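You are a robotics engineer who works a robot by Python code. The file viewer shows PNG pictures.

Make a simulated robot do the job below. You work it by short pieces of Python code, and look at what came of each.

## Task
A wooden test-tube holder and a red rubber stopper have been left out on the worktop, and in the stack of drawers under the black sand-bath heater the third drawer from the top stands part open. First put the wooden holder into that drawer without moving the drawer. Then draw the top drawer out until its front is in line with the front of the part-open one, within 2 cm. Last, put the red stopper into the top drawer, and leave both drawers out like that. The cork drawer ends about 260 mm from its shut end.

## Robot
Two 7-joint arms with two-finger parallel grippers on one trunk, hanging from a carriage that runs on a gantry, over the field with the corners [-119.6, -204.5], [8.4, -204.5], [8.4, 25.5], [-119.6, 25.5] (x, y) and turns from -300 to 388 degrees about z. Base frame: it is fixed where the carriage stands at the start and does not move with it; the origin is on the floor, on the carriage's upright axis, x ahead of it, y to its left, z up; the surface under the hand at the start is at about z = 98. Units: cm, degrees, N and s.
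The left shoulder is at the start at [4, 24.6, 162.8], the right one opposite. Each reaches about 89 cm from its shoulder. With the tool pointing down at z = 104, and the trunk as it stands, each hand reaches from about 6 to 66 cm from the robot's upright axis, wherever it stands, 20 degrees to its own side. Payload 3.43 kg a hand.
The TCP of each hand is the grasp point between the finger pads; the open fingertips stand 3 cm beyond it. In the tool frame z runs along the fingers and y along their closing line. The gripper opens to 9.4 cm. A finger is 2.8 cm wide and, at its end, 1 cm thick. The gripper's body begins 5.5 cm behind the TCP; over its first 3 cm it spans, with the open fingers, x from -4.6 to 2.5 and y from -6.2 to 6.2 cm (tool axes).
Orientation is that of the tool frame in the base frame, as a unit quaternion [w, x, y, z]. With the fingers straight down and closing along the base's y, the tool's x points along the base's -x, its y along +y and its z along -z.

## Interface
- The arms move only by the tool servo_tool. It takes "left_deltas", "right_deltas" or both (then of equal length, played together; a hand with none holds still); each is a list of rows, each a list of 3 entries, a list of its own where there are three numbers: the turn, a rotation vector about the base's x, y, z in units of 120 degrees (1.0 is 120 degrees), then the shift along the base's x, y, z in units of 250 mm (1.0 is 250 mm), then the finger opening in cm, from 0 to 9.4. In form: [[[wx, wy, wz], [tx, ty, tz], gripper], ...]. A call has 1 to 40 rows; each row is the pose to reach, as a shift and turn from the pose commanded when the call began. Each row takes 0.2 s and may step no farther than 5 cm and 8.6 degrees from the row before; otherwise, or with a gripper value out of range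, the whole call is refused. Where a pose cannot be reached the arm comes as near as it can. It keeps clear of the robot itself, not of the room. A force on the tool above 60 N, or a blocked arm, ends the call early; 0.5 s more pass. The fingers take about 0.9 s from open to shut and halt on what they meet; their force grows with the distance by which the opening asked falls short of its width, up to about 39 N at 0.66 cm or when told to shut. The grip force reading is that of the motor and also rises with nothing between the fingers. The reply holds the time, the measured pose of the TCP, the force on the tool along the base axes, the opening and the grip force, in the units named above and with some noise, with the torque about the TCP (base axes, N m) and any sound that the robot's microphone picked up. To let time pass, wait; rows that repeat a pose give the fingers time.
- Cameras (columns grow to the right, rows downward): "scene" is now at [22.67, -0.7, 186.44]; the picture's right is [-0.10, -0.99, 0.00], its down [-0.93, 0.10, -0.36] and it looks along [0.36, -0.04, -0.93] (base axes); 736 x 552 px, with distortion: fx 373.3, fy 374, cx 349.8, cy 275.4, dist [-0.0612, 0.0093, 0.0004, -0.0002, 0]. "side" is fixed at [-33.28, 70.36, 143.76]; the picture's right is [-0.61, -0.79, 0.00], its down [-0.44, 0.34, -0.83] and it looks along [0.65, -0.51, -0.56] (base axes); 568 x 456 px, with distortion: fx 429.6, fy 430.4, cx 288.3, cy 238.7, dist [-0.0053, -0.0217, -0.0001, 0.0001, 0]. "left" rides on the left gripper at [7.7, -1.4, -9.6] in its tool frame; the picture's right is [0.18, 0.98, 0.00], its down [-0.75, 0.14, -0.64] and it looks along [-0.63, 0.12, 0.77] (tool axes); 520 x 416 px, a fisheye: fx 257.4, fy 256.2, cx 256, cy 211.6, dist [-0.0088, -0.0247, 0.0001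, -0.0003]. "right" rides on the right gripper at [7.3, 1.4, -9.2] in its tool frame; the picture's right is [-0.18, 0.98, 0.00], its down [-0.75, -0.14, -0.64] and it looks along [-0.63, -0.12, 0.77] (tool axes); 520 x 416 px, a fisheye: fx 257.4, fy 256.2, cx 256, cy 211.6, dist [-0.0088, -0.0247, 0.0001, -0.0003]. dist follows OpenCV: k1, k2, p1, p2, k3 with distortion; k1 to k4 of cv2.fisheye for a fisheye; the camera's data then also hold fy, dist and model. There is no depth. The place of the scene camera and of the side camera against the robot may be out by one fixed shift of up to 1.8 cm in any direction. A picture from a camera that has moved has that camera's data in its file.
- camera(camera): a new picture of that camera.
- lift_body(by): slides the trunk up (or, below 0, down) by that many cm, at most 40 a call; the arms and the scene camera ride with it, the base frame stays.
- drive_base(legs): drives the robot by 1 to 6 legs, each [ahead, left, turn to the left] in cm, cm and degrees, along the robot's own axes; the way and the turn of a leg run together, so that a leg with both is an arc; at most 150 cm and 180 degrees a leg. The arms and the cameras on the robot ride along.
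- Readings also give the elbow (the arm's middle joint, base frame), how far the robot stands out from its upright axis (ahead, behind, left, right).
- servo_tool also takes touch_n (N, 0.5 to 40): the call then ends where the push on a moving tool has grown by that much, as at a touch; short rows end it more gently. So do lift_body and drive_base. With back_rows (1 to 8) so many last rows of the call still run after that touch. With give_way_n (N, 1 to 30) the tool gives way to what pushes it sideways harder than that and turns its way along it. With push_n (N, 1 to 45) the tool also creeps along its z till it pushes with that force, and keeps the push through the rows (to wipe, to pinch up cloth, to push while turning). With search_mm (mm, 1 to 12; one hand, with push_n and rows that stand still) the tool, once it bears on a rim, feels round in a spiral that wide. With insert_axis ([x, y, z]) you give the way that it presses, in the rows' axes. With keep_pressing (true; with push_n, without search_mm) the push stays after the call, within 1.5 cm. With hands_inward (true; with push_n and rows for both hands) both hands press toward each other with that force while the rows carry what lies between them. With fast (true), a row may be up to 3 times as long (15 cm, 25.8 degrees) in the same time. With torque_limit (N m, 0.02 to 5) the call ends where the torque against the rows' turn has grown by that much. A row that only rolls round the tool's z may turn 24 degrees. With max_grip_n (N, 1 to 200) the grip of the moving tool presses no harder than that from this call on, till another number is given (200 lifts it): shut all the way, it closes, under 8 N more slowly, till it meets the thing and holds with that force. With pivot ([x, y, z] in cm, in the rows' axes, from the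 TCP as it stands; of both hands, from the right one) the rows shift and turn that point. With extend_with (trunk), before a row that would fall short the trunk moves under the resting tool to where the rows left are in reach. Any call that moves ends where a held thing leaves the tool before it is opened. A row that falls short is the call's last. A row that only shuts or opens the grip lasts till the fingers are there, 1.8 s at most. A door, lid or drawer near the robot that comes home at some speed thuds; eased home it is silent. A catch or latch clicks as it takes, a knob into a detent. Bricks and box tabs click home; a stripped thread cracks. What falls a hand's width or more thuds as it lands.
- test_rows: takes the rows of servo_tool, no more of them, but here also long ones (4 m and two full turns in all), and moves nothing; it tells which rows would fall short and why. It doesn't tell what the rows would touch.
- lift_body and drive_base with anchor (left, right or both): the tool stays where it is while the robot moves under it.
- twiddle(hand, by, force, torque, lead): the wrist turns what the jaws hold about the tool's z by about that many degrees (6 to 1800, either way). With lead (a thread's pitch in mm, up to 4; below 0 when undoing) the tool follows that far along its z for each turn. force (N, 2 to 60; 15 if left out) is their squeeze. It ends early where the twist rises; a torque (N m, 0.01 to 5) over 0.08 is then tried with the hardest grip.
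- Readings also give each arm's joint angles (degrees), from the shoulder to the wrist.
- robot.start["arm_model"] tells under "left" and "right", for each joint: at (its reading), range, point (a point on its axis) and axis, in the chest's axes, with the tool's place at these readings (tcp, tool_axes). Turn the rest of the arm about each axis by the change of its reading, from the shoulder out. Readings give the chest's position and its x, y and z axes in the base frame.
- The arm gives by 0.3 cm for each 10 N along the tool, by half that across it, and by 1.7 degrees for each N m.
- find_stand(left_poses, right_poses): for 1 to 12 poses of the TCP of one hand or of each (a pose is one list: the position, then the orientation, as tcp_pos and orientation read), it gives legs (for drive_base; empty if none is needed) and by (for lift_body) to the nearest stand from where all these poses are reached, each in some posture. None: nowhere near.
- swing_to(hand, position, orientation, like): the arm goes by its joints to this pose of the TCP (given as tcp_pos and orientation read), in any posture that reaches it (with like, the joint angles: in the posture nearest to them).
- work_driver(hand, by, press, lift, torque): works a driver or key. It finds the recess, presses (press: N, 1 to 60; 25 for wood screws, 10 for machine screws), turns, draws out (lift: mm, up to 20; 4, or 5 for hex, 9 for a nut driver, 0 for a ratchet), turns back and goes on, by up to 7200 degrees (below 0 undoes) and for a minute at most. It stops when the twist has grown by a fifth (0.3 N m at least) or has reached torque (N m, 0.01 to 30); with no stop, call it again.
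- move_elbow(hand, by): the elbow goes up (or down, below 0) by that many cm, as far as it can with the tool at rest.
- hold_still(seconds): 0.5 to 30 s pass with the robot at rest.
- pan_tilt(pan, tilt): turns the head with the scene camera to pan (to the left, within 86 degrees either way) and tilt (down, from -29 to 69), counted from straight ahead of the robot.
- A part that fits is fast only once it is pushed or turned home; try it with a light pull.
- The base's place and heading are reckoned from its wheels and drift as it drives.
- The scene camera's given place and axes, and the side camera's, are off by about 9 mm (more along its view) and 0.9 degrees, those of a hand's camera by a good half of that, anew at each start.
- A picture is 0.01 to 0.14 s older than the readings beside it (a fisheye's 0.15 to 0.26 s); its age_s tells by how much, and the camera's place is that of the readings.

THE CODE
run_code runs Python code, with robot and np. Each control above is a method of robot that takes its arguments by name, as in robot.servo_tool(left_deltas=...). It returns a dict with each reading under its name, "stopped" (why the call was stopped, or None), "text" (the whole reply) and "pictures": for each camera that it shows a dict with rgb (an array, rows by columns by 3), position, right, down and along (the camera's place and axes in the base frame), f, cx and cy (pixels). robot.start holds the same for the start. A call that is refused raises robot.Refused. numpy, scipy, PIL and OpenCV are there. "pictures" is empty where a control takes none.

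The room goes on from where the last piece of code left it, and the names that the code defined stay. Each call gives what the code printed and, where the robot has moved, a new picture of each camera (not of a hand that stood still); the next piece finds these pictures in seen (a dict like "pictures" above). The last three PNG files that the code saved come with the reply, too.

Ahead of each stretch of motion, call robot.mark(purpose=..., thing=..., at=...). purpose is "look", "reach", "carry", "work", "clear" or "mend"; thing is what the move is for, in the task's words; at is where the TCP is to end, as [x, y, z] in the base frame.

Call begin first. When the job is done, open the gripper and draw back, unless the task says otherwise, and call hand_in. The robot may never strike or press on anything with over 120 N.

Request:
begin()

```text
The code runs in /workdir/runs/start0.
clock: 0.0
left_tcp_pos: [49.65, 43.2, 119.01]
left_orientation: [0.0, 0.0, 1.0, 0.0]
left_ft_force: [-0.4, -0.2, -0.3]
left_ft_torque: [0.04, 0.0, 0.0]
left_width: 9.4
left_grasp_force: 0.0
left_joint angles: [16.6, 10.4, 13.4, 85.9, 22.4, -105.6, -37.5]
left_elbow: [16.46, 31.65, 132.21]
right_tcp_pos: [62.69, -13.05, 126.28]
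right_orientation: [0.001, 0.0, 1.0, 0.0]
right_ft_force: [-0.6, 0.3, 0.0]
right_ft_torque: [0.02, 0.03, 0.04]
right_width: 9.4
right_grasp_force: 0.0
right_joint angles: [39.6, -7.2, -8.3, 64.9, -0.8, -105.1, 11.7]
right_elbow: [28.1, -19.89, 138.8]
trunk travel left (down, up): [-78.1, 0.0]
robot x, y, heading: [-0.11, 0.07, 0.0]
stands out: [67.4, 9.4, 49.5, 31.0]
chest position: [0.03, 0.03, 162.91]
chest axes: [[1.0, 0.0, 0.0], [0.0, 1.0, 0.0], [0.0, 0.0, 1.0]]
head pan, tilt: [-6.0, 68.8]
at 0 s; pictures: scene, right, left, side
```

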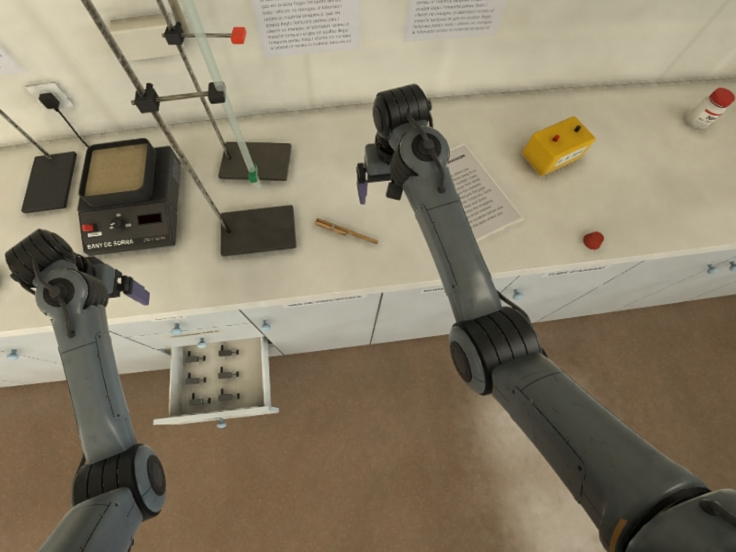

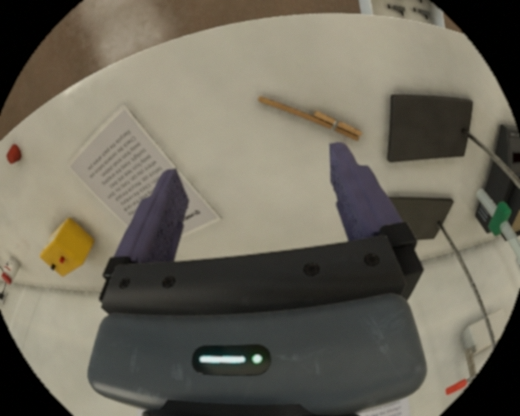

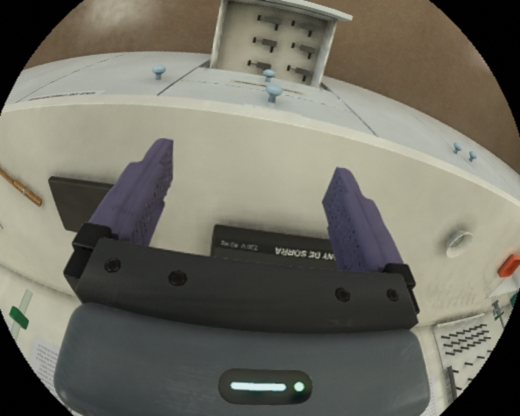

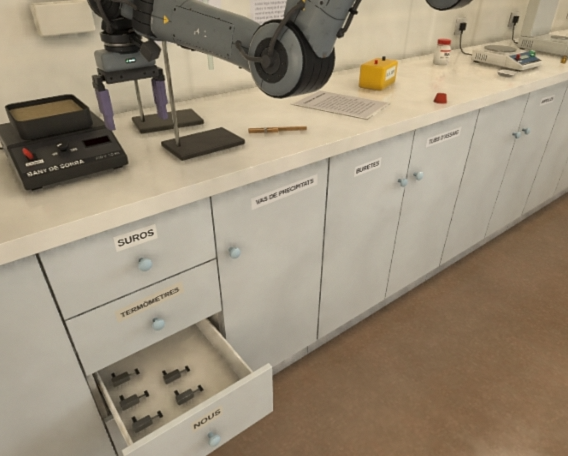

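```python
import cv2, json
from PIL import Image
S=robot.start
print({k:(v if k not in('pictures','text','arm_model') else '..') for k,v in S.items()})
for k,p in S['pictures'].items():
    print(k,{a:b for a,b in p.items() if a!='rgb'})
print(S['arm_model'])
def save(p,name,box=None,s=1):
    im=Image.fromarray(np.asarray(p['rgb']).astype(np.uint8))
    if box: im=im.crop(box)
    if s!=1: im=im.resize((int(im.width*s),int(im.height*s)),Image.BICUBIC)
    im.save(name)
P0=S['pictures']
save(P0['scene'],'a.png',(100,180,420,450),4)
save(P0['side'],'b.png',(0,180,320,456),4)
save(P0['left'],'c.png',(120,0,400,140),4)
```

```text
{'stopped': None, 'text': '..', 'clock': 0.0, 'left_tcp_pos': [49.65, 43.2, 119.01], 'left_orientation': [0.0, 0.0, 1.0, 0.0], 'left_ft_force': [-0.4, -0.2, -0.3], 'left_ft_torque': [0.04, 0.0, 0.0], 'left_width': 9.4, 'left_grasp_force': 0.0, 'left_joint angles': [16.6, 10.4, 13.4, 85.9, 22.4, -105.6, -37.5], 'left_elbow': [16.46, 31.65, 132.21], 'right_tcp_pos': [62.69, -13.05, 126.28], 'right_orientation': [0.001, 0.0, 1.0, 0.0], 'right_ft_force': [-0.6, 0.3, 0.0], 'right_ft_torque': [0.02, 0.03, 0.04], 'right_width': 9.4, 'right_grasp_force': 0.0, 'right_joint angles': [39.6, -7.2, -8.3, 64.9, -0.8, -105.1, 11.7], 'right_elbow': [28.1, -19.89, 138.8], 'trunk travel left (down, up)': [-78.1, 0.0], 'robot x, y, heading': [-0.11, 0.07, 0.0], 'stands out': [67.4, 9.4, 49.5, 31.0], 'chest position': [0.03, 0.03, 162.91], 'chest axes': [[1.0, 0.0, 0.0], [0.0, 1.0, 0.0], [0.0, 0.0, 1.0]], 'head pan, tilt': [-6.0, 68.8], 'pictures': '..', 'arm_model': '..'}
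scene {'position': array([ 22.67,  -0.7 , 186.44]), 'right': array([-0.1037, -0.9946,  0.    ]), 'down': array([-0.927 ,  0.0967, -0.3624]), 'along': array([ 0.3604, -0.0376, -0.932 ]), 'f': 373.3, 'cx': 349.8, 'cy': 275.4, 'fy': 374.0, 'dist': array([-0.0612,  0.0093,  0.0004, -0.0002,  0.    ]), 'model': 'radial', 'age_s': 0.031}
right {'position': array([ 55.45, -11.8 , 135.61]), 'right': array([1.832e-01, 9.831e-01, 3.000e-04]), 'down': array([ 0.7539, -0.1407,  0.6417]), 'along': array([ 0.631 , -0.1174, -0.7669]), 'f': 257.4, 'cx': 256.0, 'cy': 211.6, 'fy': 256.2, 'dist': array([-0.0088, -0.0247,  0.0001, -0.0003]), 'model': 'fisheye', 'age_s': 0.185}
left {'position': array([ 41.91,  41.67, 128.71]), 'right': array([-0.1841,  0.9829, -0.0012]), 'down': array([0.7537, 0.1419, 0.6417]), 'along': array([ 0.6308,  0.1174, -0.767 ]), 'f': 257.4, 'cx': 256.0, 'cy': 211.6, 'fy': 256.2, 'dist': array([-0.0088, -0.0247,  0.0001, -0.0003]), 'model': 'fisheye', 'age_s': 0.181}
side {'position': array([-33.28,  70.36, 143.76]), 'right': array([-0.6142, -0.7892,  0.    ]), 'down': array([-0.4427,  0.3445, -0.8279]), 'along': array([ 0.6533, -0.5085, -0.5609]), 'f': 429.6, 'cx': 288.3, 'cy': 238.7, 'fy': 430.4, 'dist': array([-0.0053, -0.0217, -0.0001,  0.0001,  0.    ]), 'model': 'radial', 'age_s': 0.095}
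{'left': {'at': [16.55, 10.4, 13.36, 85.88, 22.41, -105.6, -37.5], 'range': [[-66.0, 170.0], [-23.0, 147.0], [-147.0, 147.0], [2.0, 144.0], [-84.0, 84.0], [-115.0, 115.0], [-172.0, 172.0]], 'point': [[4.0, 17.32, 0.0], [4.0, 24.62, 0.0], [6.85, 26.45, -9.58], [16.37, 31.44, -30.95], [43.6, 38.74, -26.92], [49.57, 43.32, -24.82], [49.58, 43.32, -30.32]], 'axis': [[0.0, -1.0, 0.0], [0.9586, 0.0, 0.2849], [-0.2802, -0.1805, 0.9428], [0.2715, -0.957, -0.1025], [-0.2134, -0.1637, 0.9631], [0.6088, -0.7933, 0.0], [-0.0001, 0.0, 1.0]], 'slides': [False, False, False, False, False, False, False], 'tcp': [49.58, 43.32, -43.82], 'tool_axes': [[-1.0, 0.0, -0.0001], [0.0, 1.0, 0.0], [0.0001, 0.0, -1.0]]}, 'right': {'at': [39.6, -7.17, -8.27, 64.94, -0.78, -105.07, 11.69], 'range': [[-66.0, 170.0], [-23.0, 147.0], [-147.0, 147.0], [2.0, 144.0], [-84.0, 84.0], [-115.0, 115.0], [-172.0, 172.0]], 'point': [[4.0, -17.32, 0.0], [4.0, -24.62, 0.0], [10.43, -23.35, -7.77], [27.78, -19.94, -23.88], [55.41, -14.62, -19.54], [62.8, -13.09, -17.51], [62.8, -13.09, -23.01]], 'axis': [[0.0, -1.0, 0.0], [-0.7705, 0.0, -0.6374], [0.6324, 0.1249, -0.7645], [0.1896, -0.9819, -0.0035], [0.2547, 0.0527, -0.9656], [0.2025, -0.9793, 0.0], [0.0001, 0.0, -1.0]], 'slides': [False, False, False, False, False, False, False], 'tcp': [62.8, -13.09, -36.51], 'tool_axes': [[-1.0, 0.0, -0.0001], [0.0, 1.0, 0.0], [0.0001, 0.0, -1.0]]}}
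at 0 s; pictures: a.png, b.png, c.png
```

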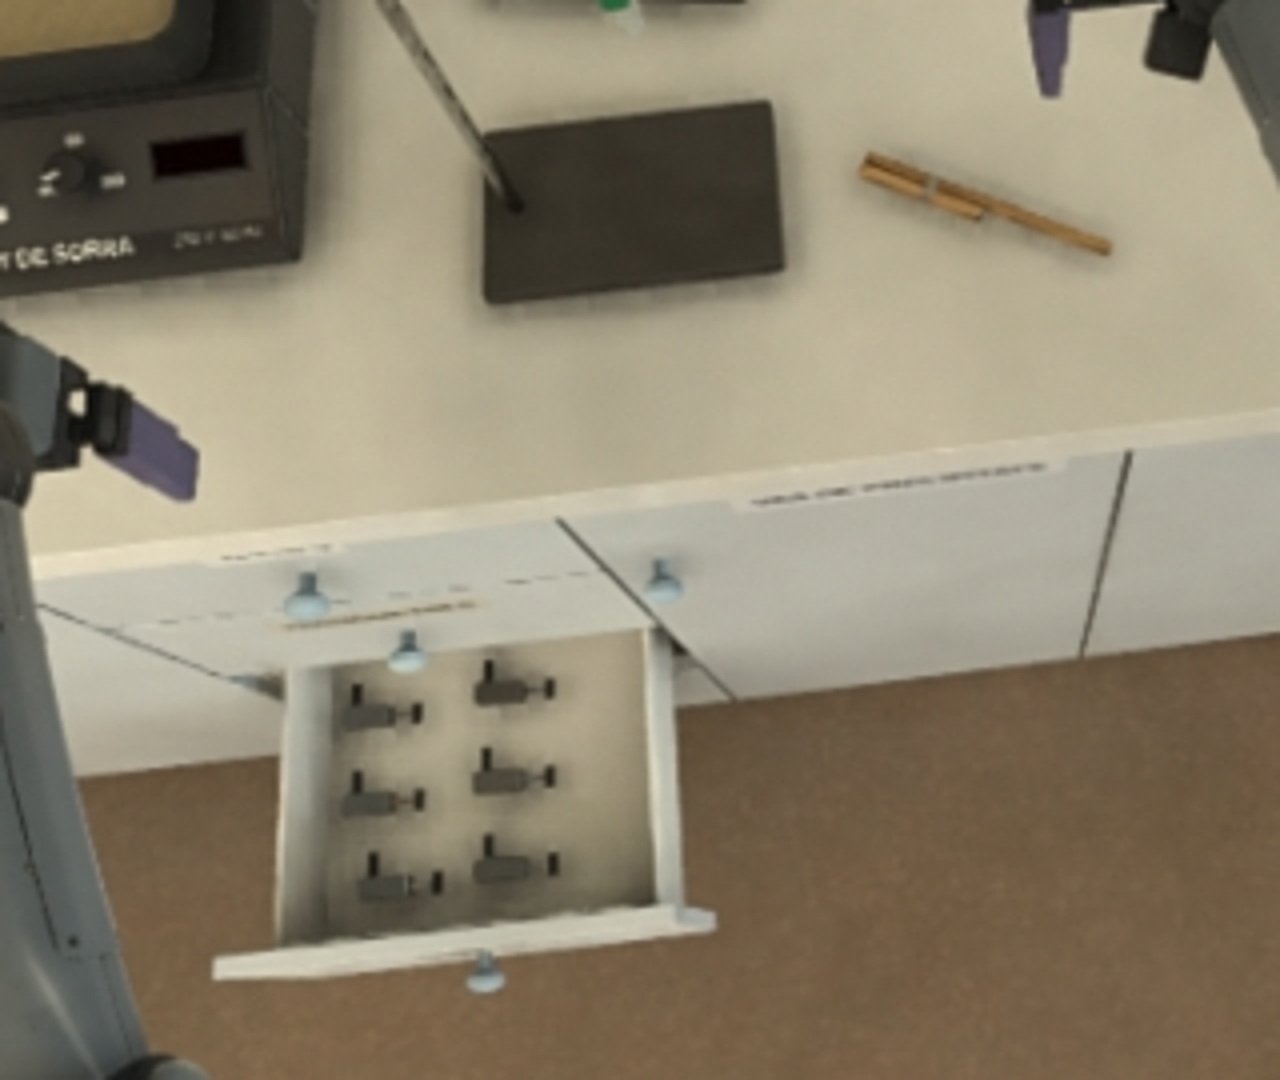

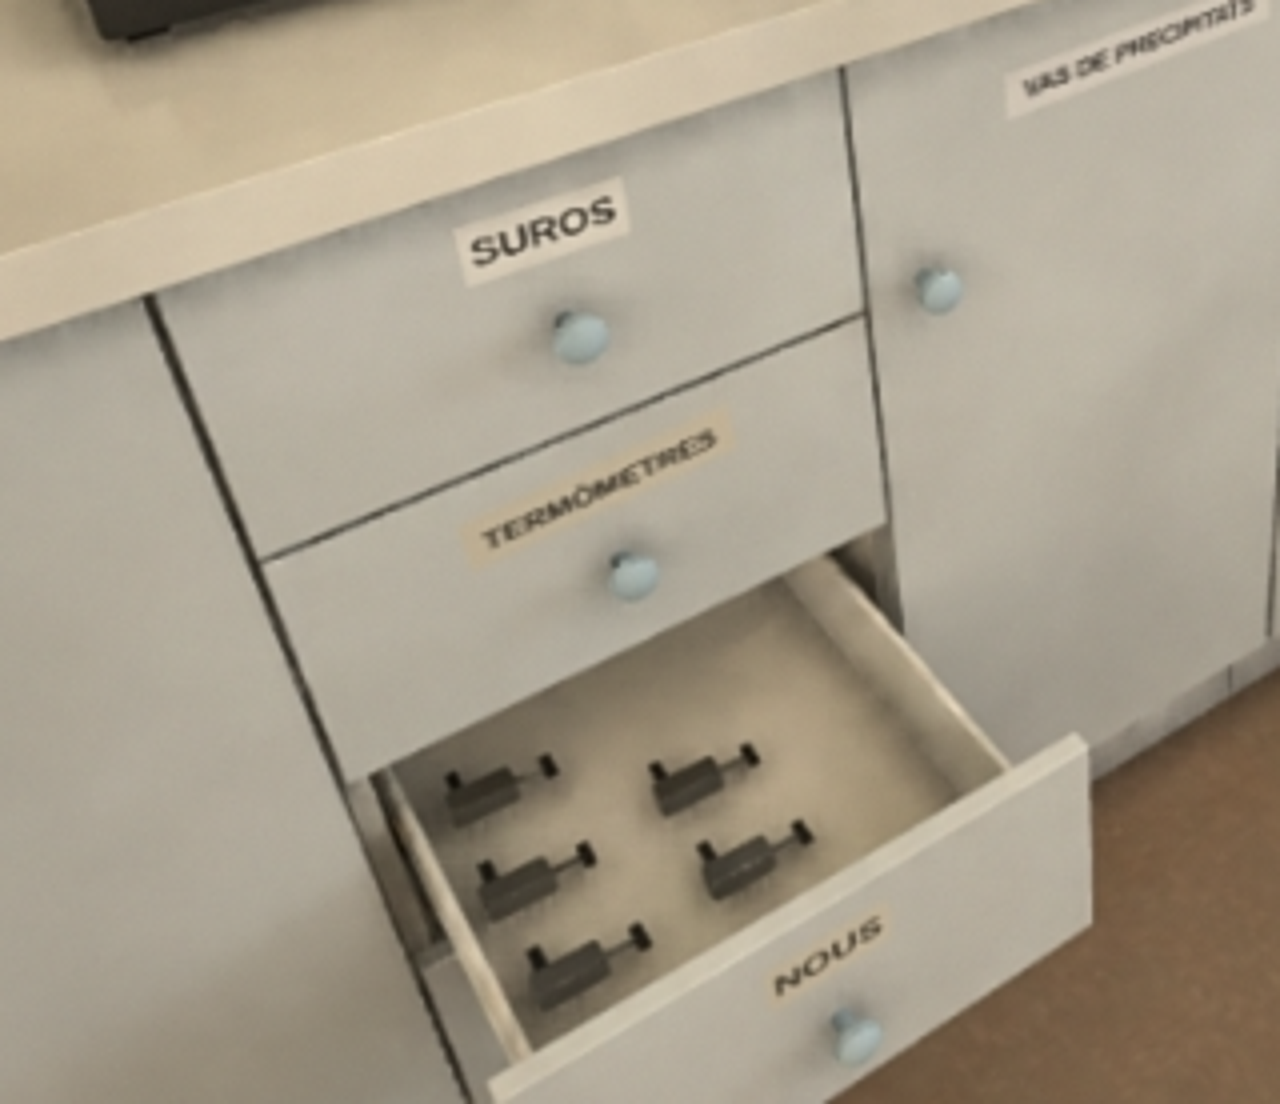

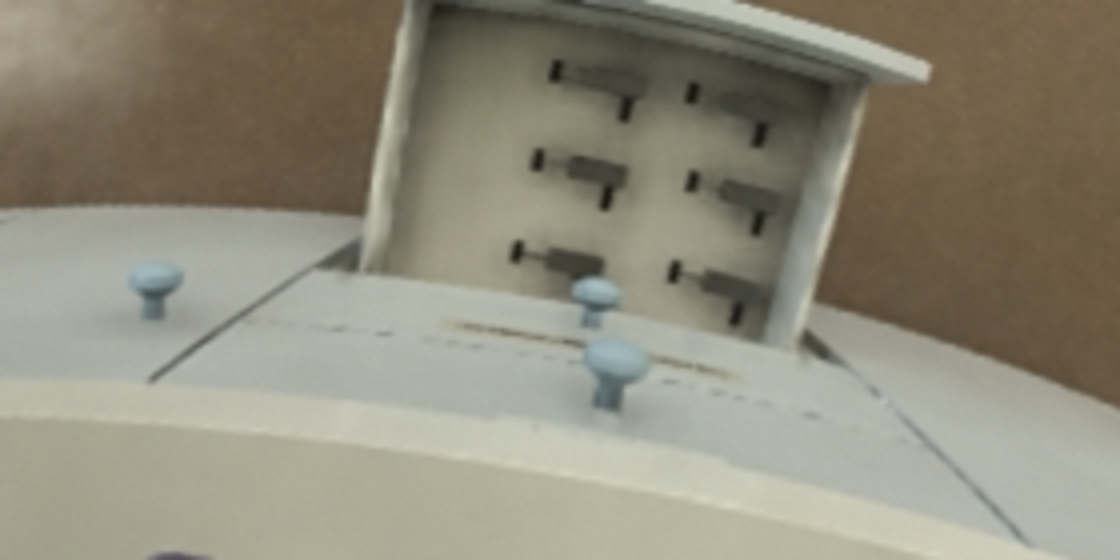

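```python
def Kof(p): return np.array([[p['f'],0,p['cx']],[0,p.get('fy',p['f']),p['cy']],[0,0,1.]])
def ray(p,u,v):
    pt=np.array([[[u,v]]],float)
    if p['model']=='fisheye': n=cv2.fisheye.undistortPoints(pt,Kof(p),np.array(p['dist'],float))[0,0]
    else: n=cv2.undistortPoints(pt,Kof(p),np.array(p['dist'],float))[0,0]
    d=n[0]*np.array(p['right'])+n[1]*np.array(p['down'])+np.array(p['along'])
    return np.array(p['position'],float),d/np.linalg.norm(d)
def proj(p,X):
    X=np.atleast_2d(np.array(X,float))-p['position']
    c=np.stack([X@p['right'],X@p['down'],X@p['along']],1)
    if p['model']=='fisheye': return cv2.fisheye.projectPoints(c[None],np.zeros(3),np.zeros(3),Kof(p),np.array(p['dist'],float))[0][0]
    return cv2.projectPoints(c,np.zeros(3),np.zeros(3),Kof(p),np.array(p['dist'],float))[0][:,0]
def onp(p,u,v,val,ax=2):
    o,d=ray(p,u,v); return o+d*(val-o[ax])/d[ax]
def tri(*obs):
    A=np.zeros((3,3));b=np.zeros(3);R=[ray(*o) for o in obs]
    for o,d in R:
        M=np.eye(3)-np.outer(d,d);A+=M;b+=M@o
    X=np.linalg.solve(A,b)
    return X.round(2),[round(float(np.linalg.norm(np.cross(X-o,d))),2) for o,d in R]
sc,sd,lf,rt=[P0[k] for k in('scene','side','left','right')]
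A=lambda x,y:(sc,100+(x+.5)/4-.5,180+(y+.5)/4-.5)
B=lambda x,y:(sd,(x+.5)/4-.5,180+(y+.5)/4-.5)
C=lambda x,y:(lf,120+(x+.5)/4-.5,(y+.5)/4-.5)
F={'knob1':(A(307,603),B(581,338),C(616,360)),
'knob2':(A(407,657),B(633,577),C(596,293)),
'knobdoor':(A(664,588),B(940,291),C(155,277)),
'knob3':(A(486,979),B(858,1040)),
'fr R top outer':(A(716,924),B(1087,745)),
'fr L top outer':(A(214,979),B(497,1100),C(930,65)),
'fr L top inner':(A(214,960),B(488,1085),C(928,82)),
'screw1':(A(549,688),B(750,756),C(517,251)),
'screw2':(A(549,776),B(802,832),C(538,160)),
'screw3':(A(417,713),B(548,766),C(674,271)),
'screw4':(A(419,799),B(586,855),C(692,181)),
'screw5':(A(437,882),B(640,937),C(692,93)),
'd2 botR':(A(660,624),B(886,523),C(312,268)),
}
for k,v in F.items():
    print(k,tri(*v), [tri(v[i],v[j])[0] for i,j in((0,1),(0,2),(1,2))] if len(v)==3 else '')
save(sc,'a.png',(300,200,400,260),10)
save(rt,'b.png',(245,80,375,155),8)
save(sd,'c.png',(235,80,465,150),5)
```

```text
knob1 (array([51.76, 47.  , 81.18]), [0.19, 0.45, 0.28]) [array([51.83, 47.15, 81.14]), array([51.58, 46.71, 81.49]), array([51.82, 47.06, 81.25])]
knob2 (array([51.65, 47.07, 61.47]), [0.23, 0.68, 0.46]) [array([51.84, 47.31, 61.31]), array([51.35, 46.59, 62.18]), array([51.66, 47.16, 61.64])]
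knobdoor (array([51.9 , 22.44, 73.83]), [0.21, 0.41, 0.43]) [array([52.28, 22.53, 73.46]), array([51.72, 22.27, 74.29]), array([51.6 , 22.66, 74.16])]
knob3 (array([26.05, 47.07, 40.9 ]), [0.71, 0.71]) 
fr R top outer (array([29.41, 25.07, 49.12]), [1.88, 1.88]) 
fr L top outer (array([27.95, 66.83, 52.68]), [0.87, 0.94, 0.15]) [array([27.87, 66.87, 52.82]), array([27.44, 67.74, 49.48]), array([28.25, 67.06, 53.01])]
fr L top inner (array([29.4 , 67.02, 52.4 ]), [0.76, 0.78, 0.06]) [array([29.36, 67.03, 52.47]), array([29.  , 67.87, 49.5 ]), array([29.62, 67.23, 52.73])]
screw1 (array([52.42, 41.48, 38.6 ]), [0.26, 0.71, 0.46]) [array([52.68, 41.7 , 38.29]), array([52.15, 41.08, 39.18]), array([52.37, 41.62, 38.92])]
screw2 (array([43.93, 41.61, 38.56]), [0.39, 0.75, 0.37]) [array([44.15, 41.78, 38.27]), array([43.74, 41.29, 38.45]), array([43.92, 41.81, 38.98])]
screw3 (array([50.81, 53.55, 47.35]), [2.59, 3.14, 0.58]) [array([51.26, 53.82, 46.93]), array([51.22, 54.45, 38.35]), array([50.81, 54.54, 49.3 ])]
screw4 (array([43.24, 53.73, 46.13]), [2.78, 3.59, 0.83]) [array([43.71, 54.16, 45.6 ]), array([42.84, 54.17, 37.97]), array([43.47, 54.78, 48.09])]
screw5 (array([35.96, 52.64, 44.93]), [3.14, 4.28, 1.17]) [array([36.57, 53.26, 44.11]), array([34.84, 52.48, 37.44]), array([36.36, 53.86, 47.16])]
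d2 botR (array([54.14, 27.23, 53.05]), [0.2, 0.66, 0.55]) [array([54.58, 27.4 , 52.55]), array([53.85, 26.91, 53.79]), array([53.88, 27.46, 53.49])]
at 0 s; pictures: a.png, b.png, c.png
```

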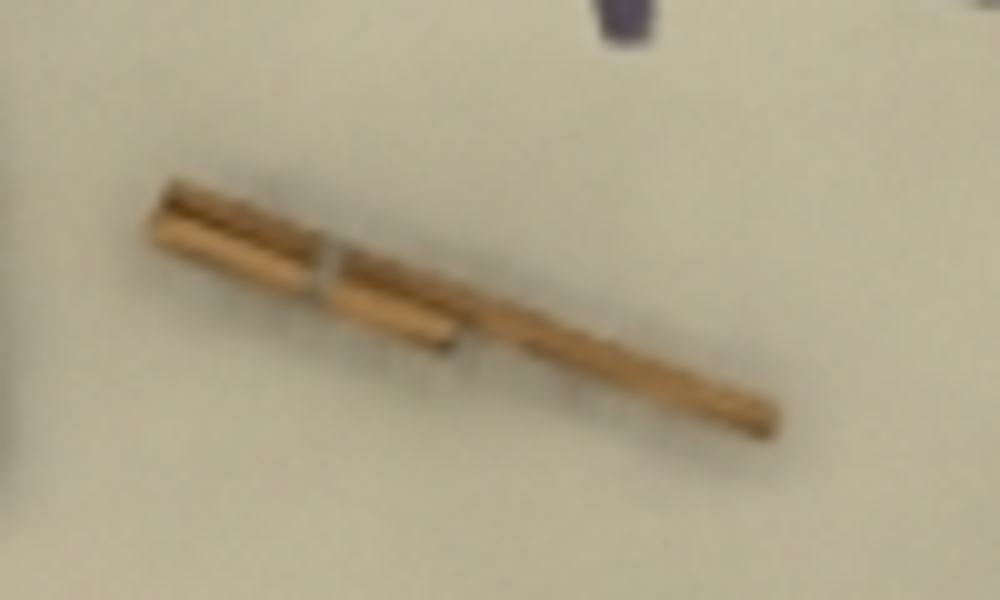

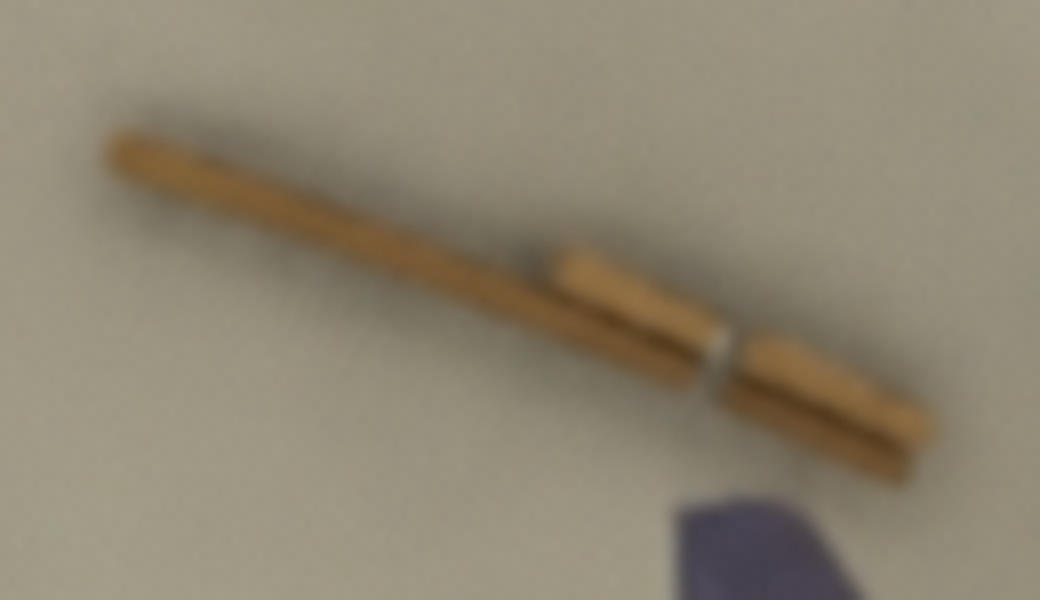

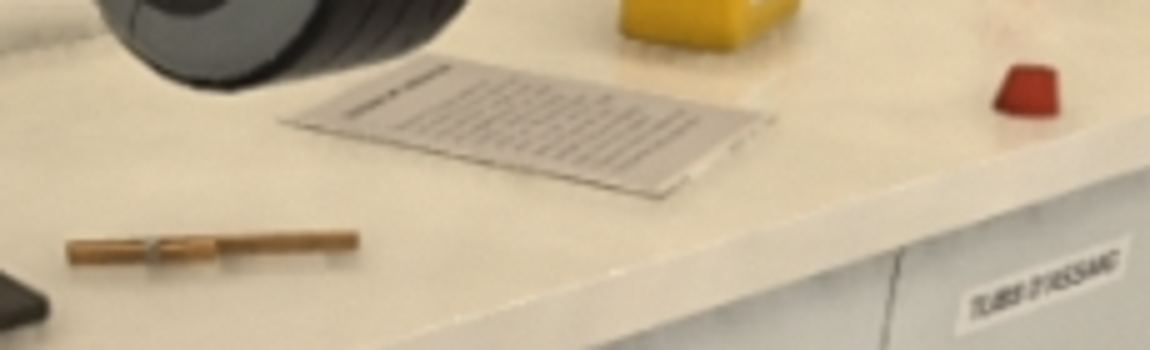

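```python
A2=lambda x,y:(sc,300+(x+.5)/10-.5,200+(y+.5)/10-.5)
B2=lambda x,y:(rt,245+(x+.5)/8-.5,80+(y+.5)/8-.5)
C2=lambda x,y:(sd,235+(x+.5)/5-.5,80+(y+.5)/5-.5)
G={'tail':(A2(772,418),B2(112,150),C2(357,237)),
'spring':(A2(324,268),B2(718,360),C2(153,245)),
'head':(A2(163,208),B2(918,447),C2(69,248)),
'short end':(A2(450,335),B2(562,262),C2(213,245)),
}
for k,v in G.items():
    print(k,tri(*v), [tri(v[i],v[j])[0] for i,j in((0,1),(0,2),(1,2))] if len(v)==3 else '')
save(sc,'a.png',(570,220,620,265),16)
save(rt,'b.png',(0,135,45,175),16)
save(sd,'c.png',(420,80,465,120),16)
```

```text
tail (array([ 65.25, -12.86,  98.06]), [0.67, 0.38, 0.31]) [array([ 65.09, -12.7 ,  98.82]), array([ 65.23, -12.63,  98.16]), array([ 65.14, -13.19,  97.92])]
spring (array([71.05, -1.67, 98.21]), [0.73, 0.53, 0.24]) [array([72.7 , -1.14, 94.87]), array([70.7 , -1.25, 98.63]), array([71.06, -2.09, 98.13])]
head (array([73.47,  2.62, 98.18]), [0.57, 0.53, 0.18]) [array([74.97,  3.25, 95.25]), array([73.11,  3.01, 98.64]), array([73.54,  2.27, 98.13])]
short end (array([68.71, -4.67, 98.2 ]), [0.58, 0.52, 0.1]) [array([69.71, -4.47, 95.9 ]), array([68.53, -4.3 , 98.51]), array([68.71, -5.  , 98.13])]
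at 0 s; pictures: a.png, b.png, c.png
```

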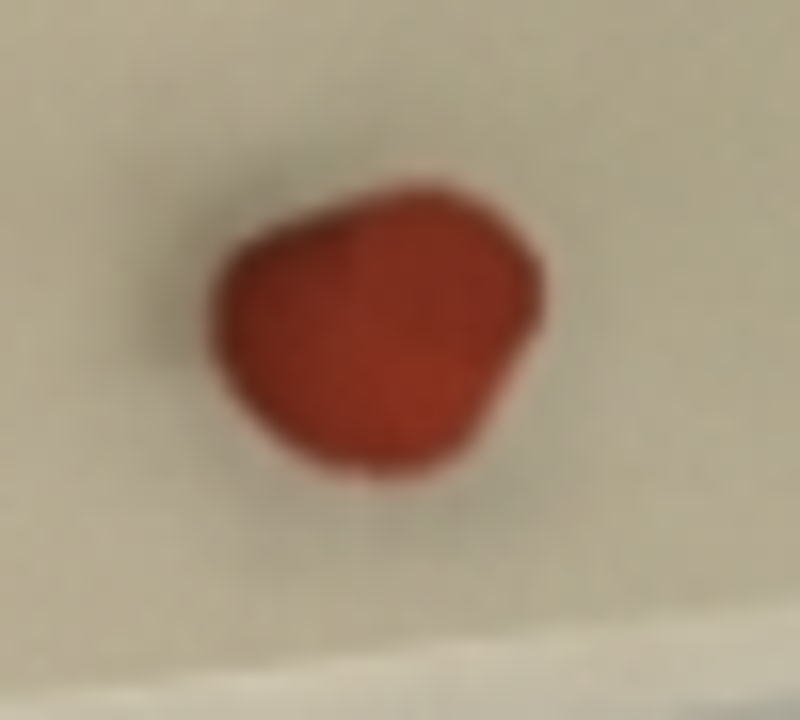

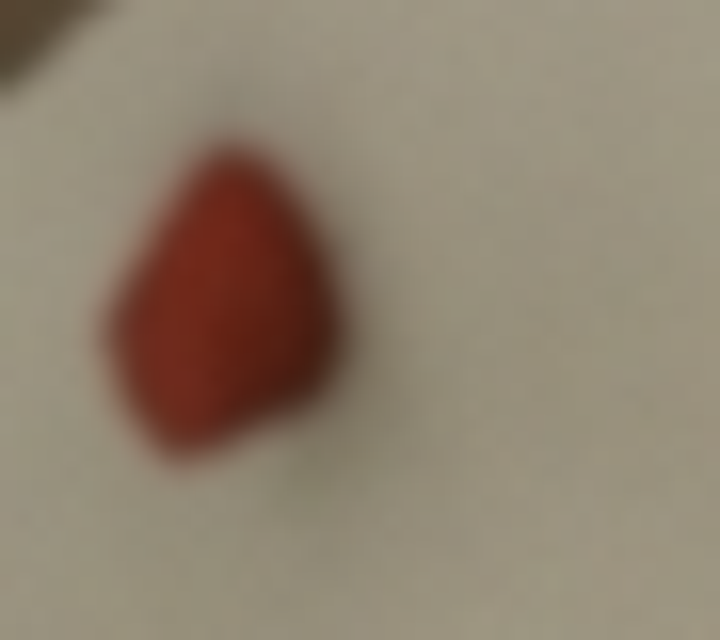

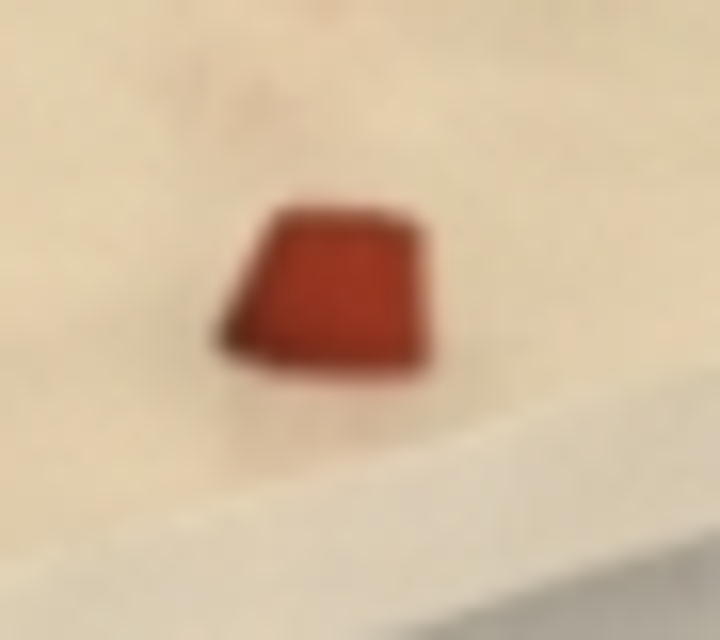

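```python
Z=lambda p,x0,y0,s:(lambda x,y:(p,x0+(x+.5)/s-.5,y0+(y+.5)/s-.5))
a=Z(sc,570,220,16);b=Z(rt,0,135,16);c=Z(sd,420,80,16)
print('stop centre',tri(a(385,325),b(220,325),c(335,290)))
print('top',tri(a(445,275),b(160,385),c(350,220)))
print('bot',tri(a(345,355),b(280,275),c(322,350)))
for nm,pts,z in(('bottom',((215,345),(432,360)),97.5),('top',((275,212),(424,228)),100.7)):
    q=[onp(*c(*k),56.5,0) for k in pts]; print(nm,q)
for u,v in((290,296),(400,284),(600,262),(700,251),(150,312),(20,328)):
    print('edge',onp(sc,u,v,97.5).round(1))
for xy in((40,552),(640,485),(1270,411)): print('edge2',onp(*A(*xy),97.5).round(1))
for xy in((40,420),(560,462),(1110,556)): print('edgeL',onp(*C(*xy),97.5).round(1))
# drawer
for nm,xy in dict(frL_in=(214,960),frL_out=(214,979),frR_in=(683,906),frR_out=(683,924),frR_low=(716,924)).items(): print(nm,onp(*A(*xy),52.5).round(1))
print(tri(A(681,922),B(1087,745)),tri(A(681,905),B(1075,733)))
print('side R top front',tri(A(658,905),B(1010,768),C(412,0)))
print('side L top front',tri(A(278,945),B(525,1055),C(862,88)))
print('side R top back',tri(A(646,632),B(830,556)))
for nm,xy in dict(R1=(646,632),R2=(658,905),L1=(288,668),L2=(278,945)).items(): print(nm,onp(*A(*xy),49).round(1))
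for nm,xy in dict(fL1=(333,668),fL2=(326,935),s1=(549,688),s2=(549,776),s3=(553,864)).items(): print(nm,onp(*A(*xy),37.5).round(1))
for nm,xy in dict(fR1=(432,12),fR2=(385,270),s1=(517,251),s2=(538,160),s3=(556,70),fL=(765,335)).items(): print(nm,onp(*C(*xy),37.5).round(1))
print('rod',onp(sc,229,232,98.5), onp(sc,228,157,98.5))
save(sd,'a.png',(0,0,320,200),4)
save(sc,'b.png',(0,0,400,280),3)
```

```text
stop centre (array([ 58.95, -71.2 ,  98.18]), [1.25, 0.53, 0.91])
top (array([ 59.03, -71.35,  99.73]), [1.31, 0.56, 0.94])
bot (array([ 59.05, -71.33,  96.69]), [1.26, 0.66, 0.91])
bottom [array([ 56.5       , -64.81916453,  98.60321645]), array([ 56.5       , -73.53486714,  96.70495377])]
top [array([ 56.5       , -66.16985887, 101.29148698]), array([ 56.5       , -72.13574422,  99.9407169 ])]
edge [53.1 11.2 97.5]
edge [ 53.4 -16.7  97.5]
edge [ 54.  -71.1  97.5]
edge [  54.2 -101.6   97.5]
edge [52.5 46.5 97.5]
edge [51.6 80.3 97.5]
edge2 [52.  56.8 97.5]
edge2 [52.6 18.8 97.5]
edge2 [ 53.4 -21.1  97.5]
edgeL [52.5 26.6 97.5]
edgeL [52.  44.  97.5]
edgeL [50.3 63.8 97.5]
frL_in [28.9 66.3 52.5]
frL_out [27.3 66.2 52.5]
frR_in [29.7 25.9 52.5]
frR_out [28.2 25.9 52.5]
frR_low [27.9 23.1 52.5]
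(array([28.94, 26.82, 51.22]), [0.68, 0.68]) (array([30.35, 26.8 , 51.07]), [0.68, 0.68])
side R top front (array([31.53, 30.09, 48.52]), [1.79, 1.8, 0.17])
side L top front (array([31.17, 63.65, 49.16]), [1.79, 1.99, 0.48])
side R top back (array([55.6 , 30.44, 49.65]), [1.75, 1.75])
R1 [54.5 29.2 49. ]
R2 [30.2 28.7 49. ]
L1 [54.4 62.8 49. ]
L2 [29.8 62.4 49. ]
fL1 [56.6 63.5 37.5]
fL2 [30.9 63.1 37.5]
s1 [52.5 41.5 37.5]
s2 [43.9 41.6 37.5]
s3 [35.5 41.2 37.5]
fR1 [31.2 30.2 37.5]
fR2 [55.7 30.2 37.5]
s1 [52.3 41.1 37.5]
s2 [43.8 41.3 37.5]
s3 [35.2 41.2 37.5]
fL [55.3 63.7 37.5]
rod [72.35134474 26.50815989 98.5       ] [97.26595098 27.33119951 98.5       ]
at 0 s; pictures: a.png, b.png
```

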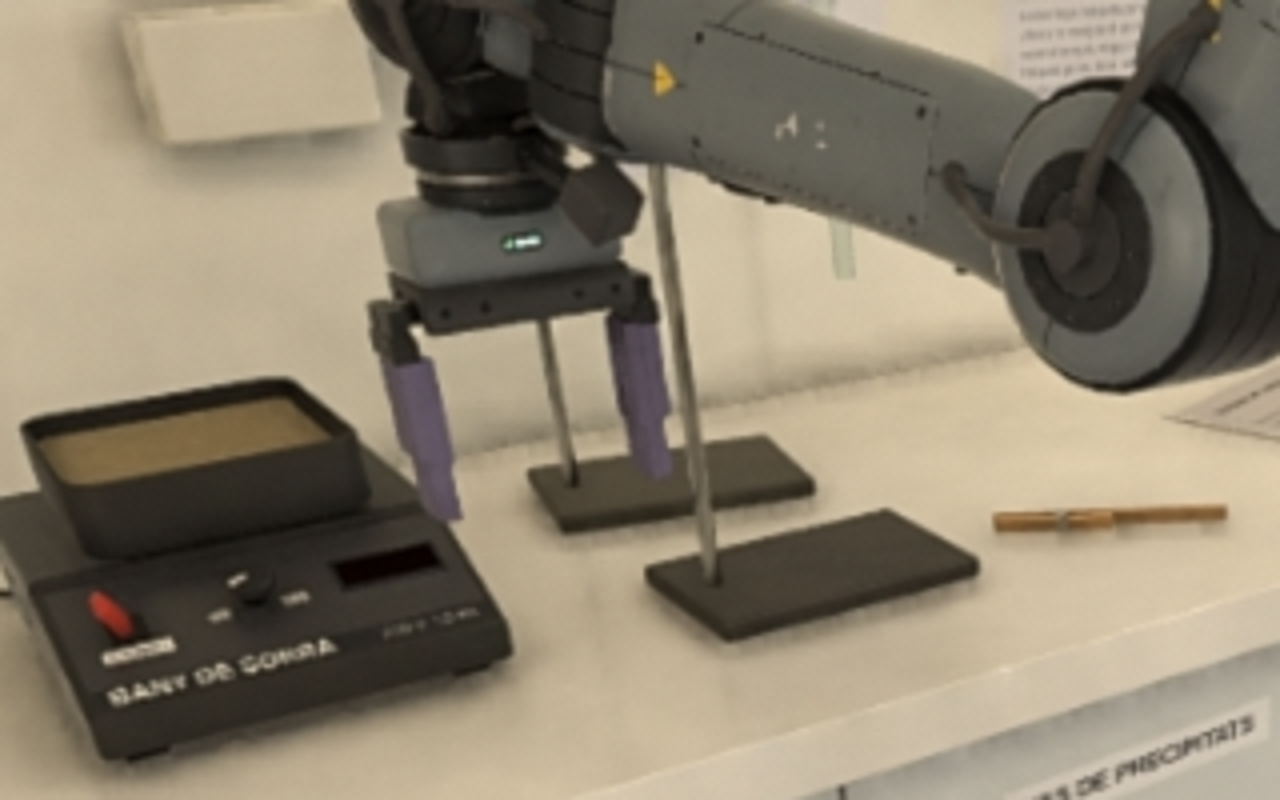

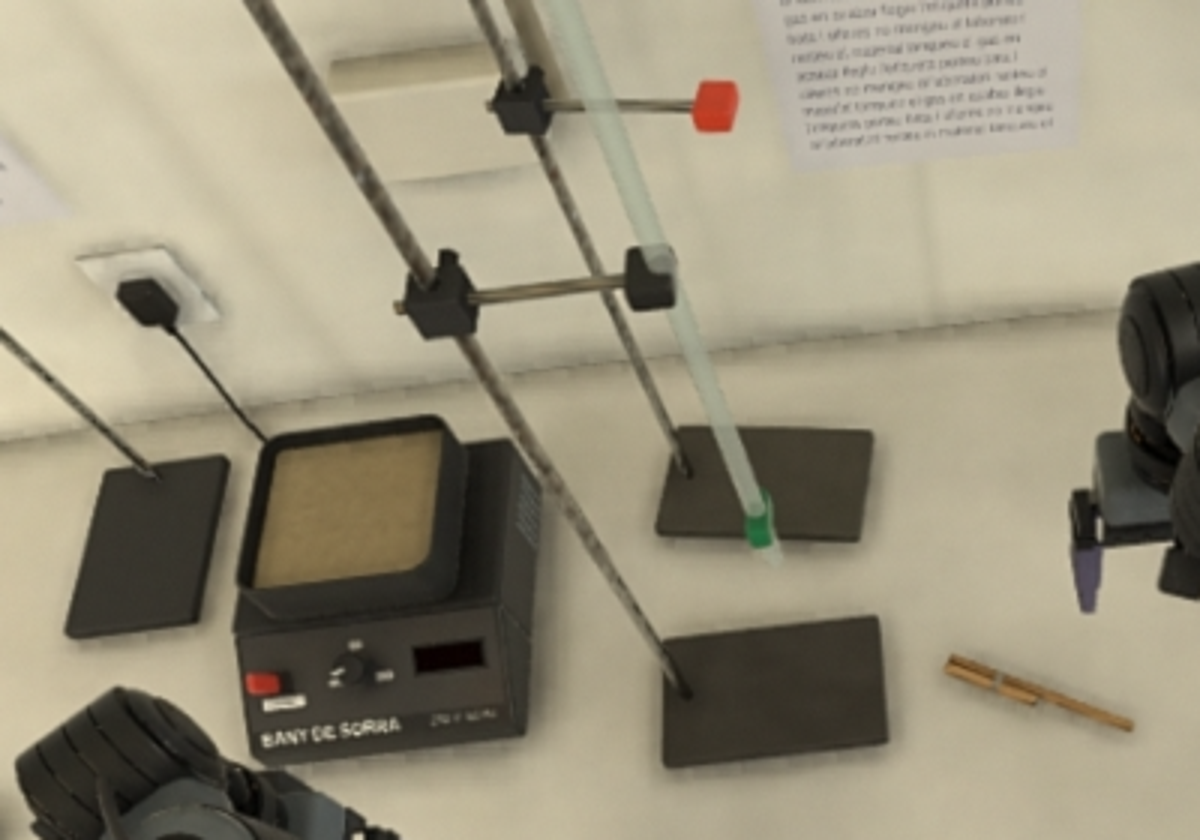

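```python
from scipy.spatial.transform import Rotation as Ro, Slerp
from scipy.interpolate import CubicSpline, PchipInterpolator
print('cock',tri((sc,253,175),(rt,499,218),(lf,19,317)))
R0=Ro.from_quat([0,1,0,0])
def q2R(q): return Ro.from_quat([q[1],q[2],q[3],q[0]])
def R2q(R): q=R.as_quat(); return [float(q[3]),float(q[0]),float(q[1]),float(q[2])]
def ori(yaw=0,pitch=0,roll=0):
    # pitch>0: fingers lean toward +x ; roll about base x first
    return Ro.from_euler('z',yaw,degrees=True)*Ro.from_euler('y',-pitch,degrees=True)*Ro.from_euler('x',roll,degrees=True)*R0
def pose(p,R): return [float(x) for x in p]+R2q(R)
r=robot.find_stand(left_poses=[pose([70.2,-3.6,100.3],ori(62)),pose([70.2,-3.6,108],ori(62))],right_poses=[pose([59,-71,100.8],ori(0)),pose([59,-71,110],ori(0))]);print(r['text'])
r=robot.find_stand(left_poses=[pose([44,37,40],ori(0)),pose([44,37,60],ori(0))]);print(r['text'])
AM=S['arm_model']
def fk(h,q):
    m=AM[h];R=np.eye(3);t=np.zeros(3);pts=[]
    for i in range(7):
        a=np.array(m['axis'][i]);a=a/np.linalg.norm(a);p=np.array(m['point'][i])
        pts.append(R@p+t)
        Ri=Ro.from_rotvec(a*np.radians(q[i]-m['at'][i])).as_matrix()
        t=R@(p-Ri@p)+t;R=R@Ri
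    return R@np.array(m['tcp'])+t,Ro.from_matrix(R@np.array(m['tool_axes']).T),pts
from scipy.optimize import least_squares
def ik(h,p,R,q0=None):
    m=AM[h];q0=np.array(m['at'] if q0 is None else q0,float);rg=np.array(m['range'])
    def f(q):
        a,b,_=fk(h,q);return np.r_[a-p,20*(b*R.inv()).as_rotvec(),0.002*(q-q0)]
    s=least_squares(f,np.clip(q0,rg[:,0]+.1,rg[:,1]-.1),bounds=(rg[:,0],rg[:,1]))
    return s.x.round(0),round(float(np.linalg.norm(s.fun[:6])),2),fk(h,s.x)[2][3].round(0)
for cz in(150,146,143,140):
    ch=np.array([7,-38,cz])
    print(cz,ik('left',np.array([70.2,-3.6,100.3])-ch,ori(62)),ik('right',np.array([59,-71,100.8])-ch,ori(0)))
    print('   hover',ik('left',np.array([70.2,-3.6,108])-ch,ori(62)),ik('right',np.array([59,-71,110])-ch,ori(0)))
for cz in(110,106,103):
    ch=np.array([2,22,cz])
    print(cz,ik('left',np.array([44,37,40])-ch,ori(0)),ik('left',np.array([44,37,62])-ch,ori(0)))
for cz in(138,133,128):
    ch=np.array([2,22,cz])
    print(cz,ik('left',np.array([50.7,47,82])-ch,ori(0,50)),ik('left',np.array([25.7,47,82])-ch,ori(0,50)),ik('left',np.array([20,52,88])-ch,ori(0,50)))
    print('   R',ik('right',np.array([42,38,81])-ch,ori(0)),ik('right',np.array([42,38,99])-ch,ori(0)))
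```

```text
cock (array([ 72.54,  13.77, 121.88]), [0.84, 0.78, 0.48])
legs: [[8.08, -30.0, 0.0], [0.0, 0.0, -15.0]]
by: -40.0
legs: []
by: -70.0
150 (array([ 46.,   1.,  11.,  35.,  35., -79.,  19.]), 0.0, array([ 30.,  26., -22.])) (array([ 16.,   2.,  12.,  81.,  -9., -97.,  -3.]), 0.0, array([ 16., -27., -32.]))
   hover (array([ 44.,   4.,  -1.,  50.,  46., -95.,  13.]), 0.0, array([ 30.,  27., -22.])) (array([  19.,    2.,   12.,   92.,   -7., -111.,   -6.]), 0.0, array([ 18., -26., -31.]))
146 (array([ 44.,   2.,   5.,  44.,  42., -87.,  15.]), 0.0, array([ 30.,  26., -22.])) (array([  17.,    2.,   12.,   86.,   -8., -103.,   -4.]), 0.0, array([ 17., -26., -31.]))
   hover (array([  44.,    7.,   -6.,   55.,   47., -103.,   15.]), 0.0, array([ 30.,  29., -22.])) (array([  20.,    3.,    9.,   96.,   -0., -115.,  -10.]), 0.66, array([ 18., -27., -31.]))
143 (array([ 44.,   4.,   1.,  48.,  45., -93.,  13.]), 0.0, array([ 30.,  27., -22.])) (array([  18.,    2.,   12.,   90.,   -7., -108.,   -5.]), 0.0, array([ 17., -26., -31.]))
   hover (array([  44.,   10.,   -9.,   59.,   46., -108.,   17.]), 0.0, array([ 30.,  30., -22.])) (array([  20.,    3.,    9.,  100.,   -0., -115.,  -10.]), 2.2, array([ 19., -27., -31.]))
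140 (array([  44.,    6.,   -4.,   53.,   47., -100.,   14.]), 0.0, array([ 30.,  28., -22.])) (array([  19.,    2.,   12.,   93.,   -7., -112.,   -6.]), 0.0, array([ 18., -26., -31.]))
   hover (array([  45.,   12.,  -11.,   63.,   44., -113.,   20.]), 0.0, array([ 30.,  31., -21.])) (array([  21.,    4.,    9.,  103.,   -0., -115.,  -10.]), 3.69, array([ 19., -27., -31.]))
110 (array([  8., -12.,  -1.,  55.,  26., -61., -20.]), 0.0, array([ 12.,  17., -32.])) (array([   4.,    6.,  -26.,  101.,   32., -104.,   -5.]), 0.0, array([  9.,  27., -34.]))
106 (array([  4., -11.,  -7.,  66.,  31., -70., -21.]), 0.0, array([ 10.,  18., -33.])) (array([   5.,    8.,  -26.,  107.,   28., -110.,   -1.]), 0.0, array([ 10.,  28., -33.]))
103 (array([  3.,  -9., -11.,  74.,  34., -76., -21.]), 0.0, array([  9.,  19., -33.])) (array([   7.,    8.,  -26.,  110.,   26., -115.,    2.]), 0.0, array([ 11.,  28., -33.]))
138 (array([-11., -13.,  15.,  92.,  -8., -30., -15.]), 0.0, array([  0.,  17., -33.])) (array([-52.,  -1.,   1., 113.,  -2., -11.,  -0.]), 0.0, array([-21.,  24., -23.])) (array([ -17.,  -23.,   41.,  127.,   84., -115., -135.]), 11.42, array([ -3.,  13., -31.]))
   R (array([ 20., -23., -44.,  49.,   9., -79.,  40.]), 0.0, array([ 16.,  -9., -28.])) (array([  21.,  -20.,  -48.,   79.,   11., -108.,   41.]), 0.0, array([ 17., -11., -28.]))
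133 (array([-13., -14.,  13., 102.,  -7., -37., -14.]), 0.0, array([ -1.,  17., -33.])) (array([-57.,   4.,  -2., 123.,   3., -16.,   2.]), 0.0, array([-23.,  27., -21.])) (array([ -23.,  -23.,   34.,  138.,   84., -115., -127.]), 9.87, array([ -6.,  13., -30.]))
   R (array([ 18., -21., -47.,  60.,  14., -88.,  36.]), 0.0, array([ 16., -10., -29.])) (array([  23.,  -22.,  -47.,   84.,    7., -115.,   44.]), 0.0, array([ 18., -10., -27.]))
128 (array([-14., -15.,  11., 110.,  -6., -45., -14.]), 0.0, array([ -1.,  17., -33.])) (array([-61.,   8.,  -4., 132.,   8., -21.,   4.]), 0.0, array([-24.,  29., -19.])) (array([ -24.,  -23.,   32.,  144.,   84., -115., -124.]), 8.33, array([ -7.,  13., -30.]))
   R (array([ 19., -20., -48.,  69.,  13., -96.,  38.]), 0.0, array([ 16., -11., -29.])) (array([  23.,  -23.,  -44.,   89.,    2., -115.,   47.]), 2.5, array([ 18.,  -9., -27.]))
at 0 s; pictures: scene, side
```

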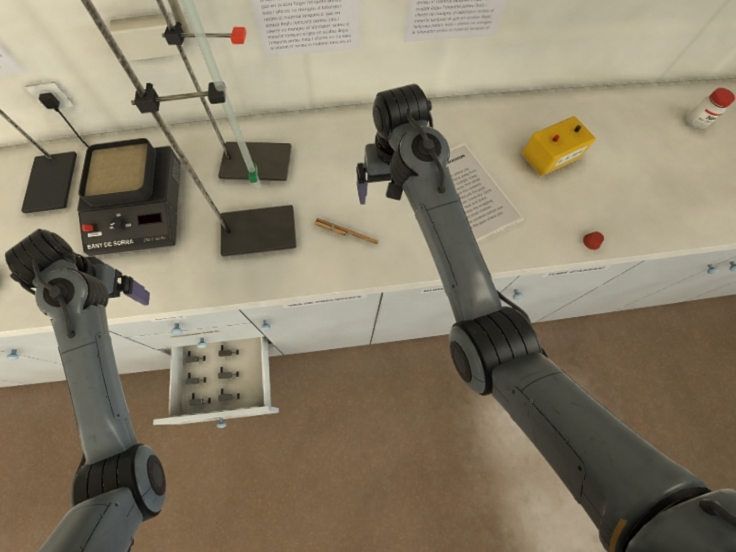

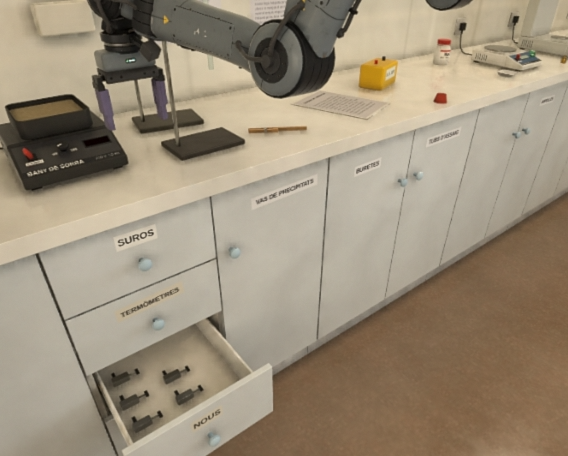

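```python
def show(r):
    global last
    last=r
    print('stopped:',r.get('stopped'))
    for k in ('clock','left_tcp_pos','left_orientation','left_ft_force','left_width','left_grasp_force','left_joint angles','left_elbow','right_tcp_pos','right_orientation','right_ft_force','right_width','right_grasp_force','right_joint angles','right_elbow','robot x, y, heading','chest position','stands out'):
        if k in r: print(' ',k,r[k])
    for k in r:
        if k not in S: print('  +',k,r[k])
robot.mark(purpose='reach',thing='wooden test-tube holder and red rubber stopper',at=[57.2,7.2,107])
r=robot.drive_base(legs=[[7.6,-36,0]]);print(r['stopped'],r['left_tcp_pos'],r['right_tcp_pos'])
P1=r['pictures']
if not r['stopped']:
    r=robot.lift_body(by=-12)
show(r)
```

```text
None [57.01, 6.81, 119.02] [69.93, -49.56, 126.26]
stopped: None
  clock 4.6
  left_tcp_pos [56.92, 6.64, 107.04]
  left_orientation [0.0, 0.003, 1.0, 0.0]
  left_ft_force [-0.2, 0.4, -1.1]
  left_width 9.4
  left_grasp_force 0.1
  left_joint angles [16.6, 10.4, 13.5, 85.9, 22.0, -105.6, -37.2]
  left_elbow [23.85, -4.87, 119.87]
  right_tcp_pos [69.92, -49.65, 114.3]
  right_orientation [-0.001, 0.002, 1.0, 0.0]
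  right_ft_force [0.4, 0.2, -0.5]
  right_width 9.4
  right_grasp_force 0.0
  right_joint angles [39.6, -7.1, -8.7, 65.0, 0.4, -105.1, 10.8]
  right_elbow [35.0, -56.41, 126.96]
  robot x, y, heading [7.24, -36.44, -0.3]
  chest position [7.25, -36.41, 150.8]
  stands out [67.4, 9.4, 49.5, 31.0]
at 5 s; pictures: scene, right, left, side
```

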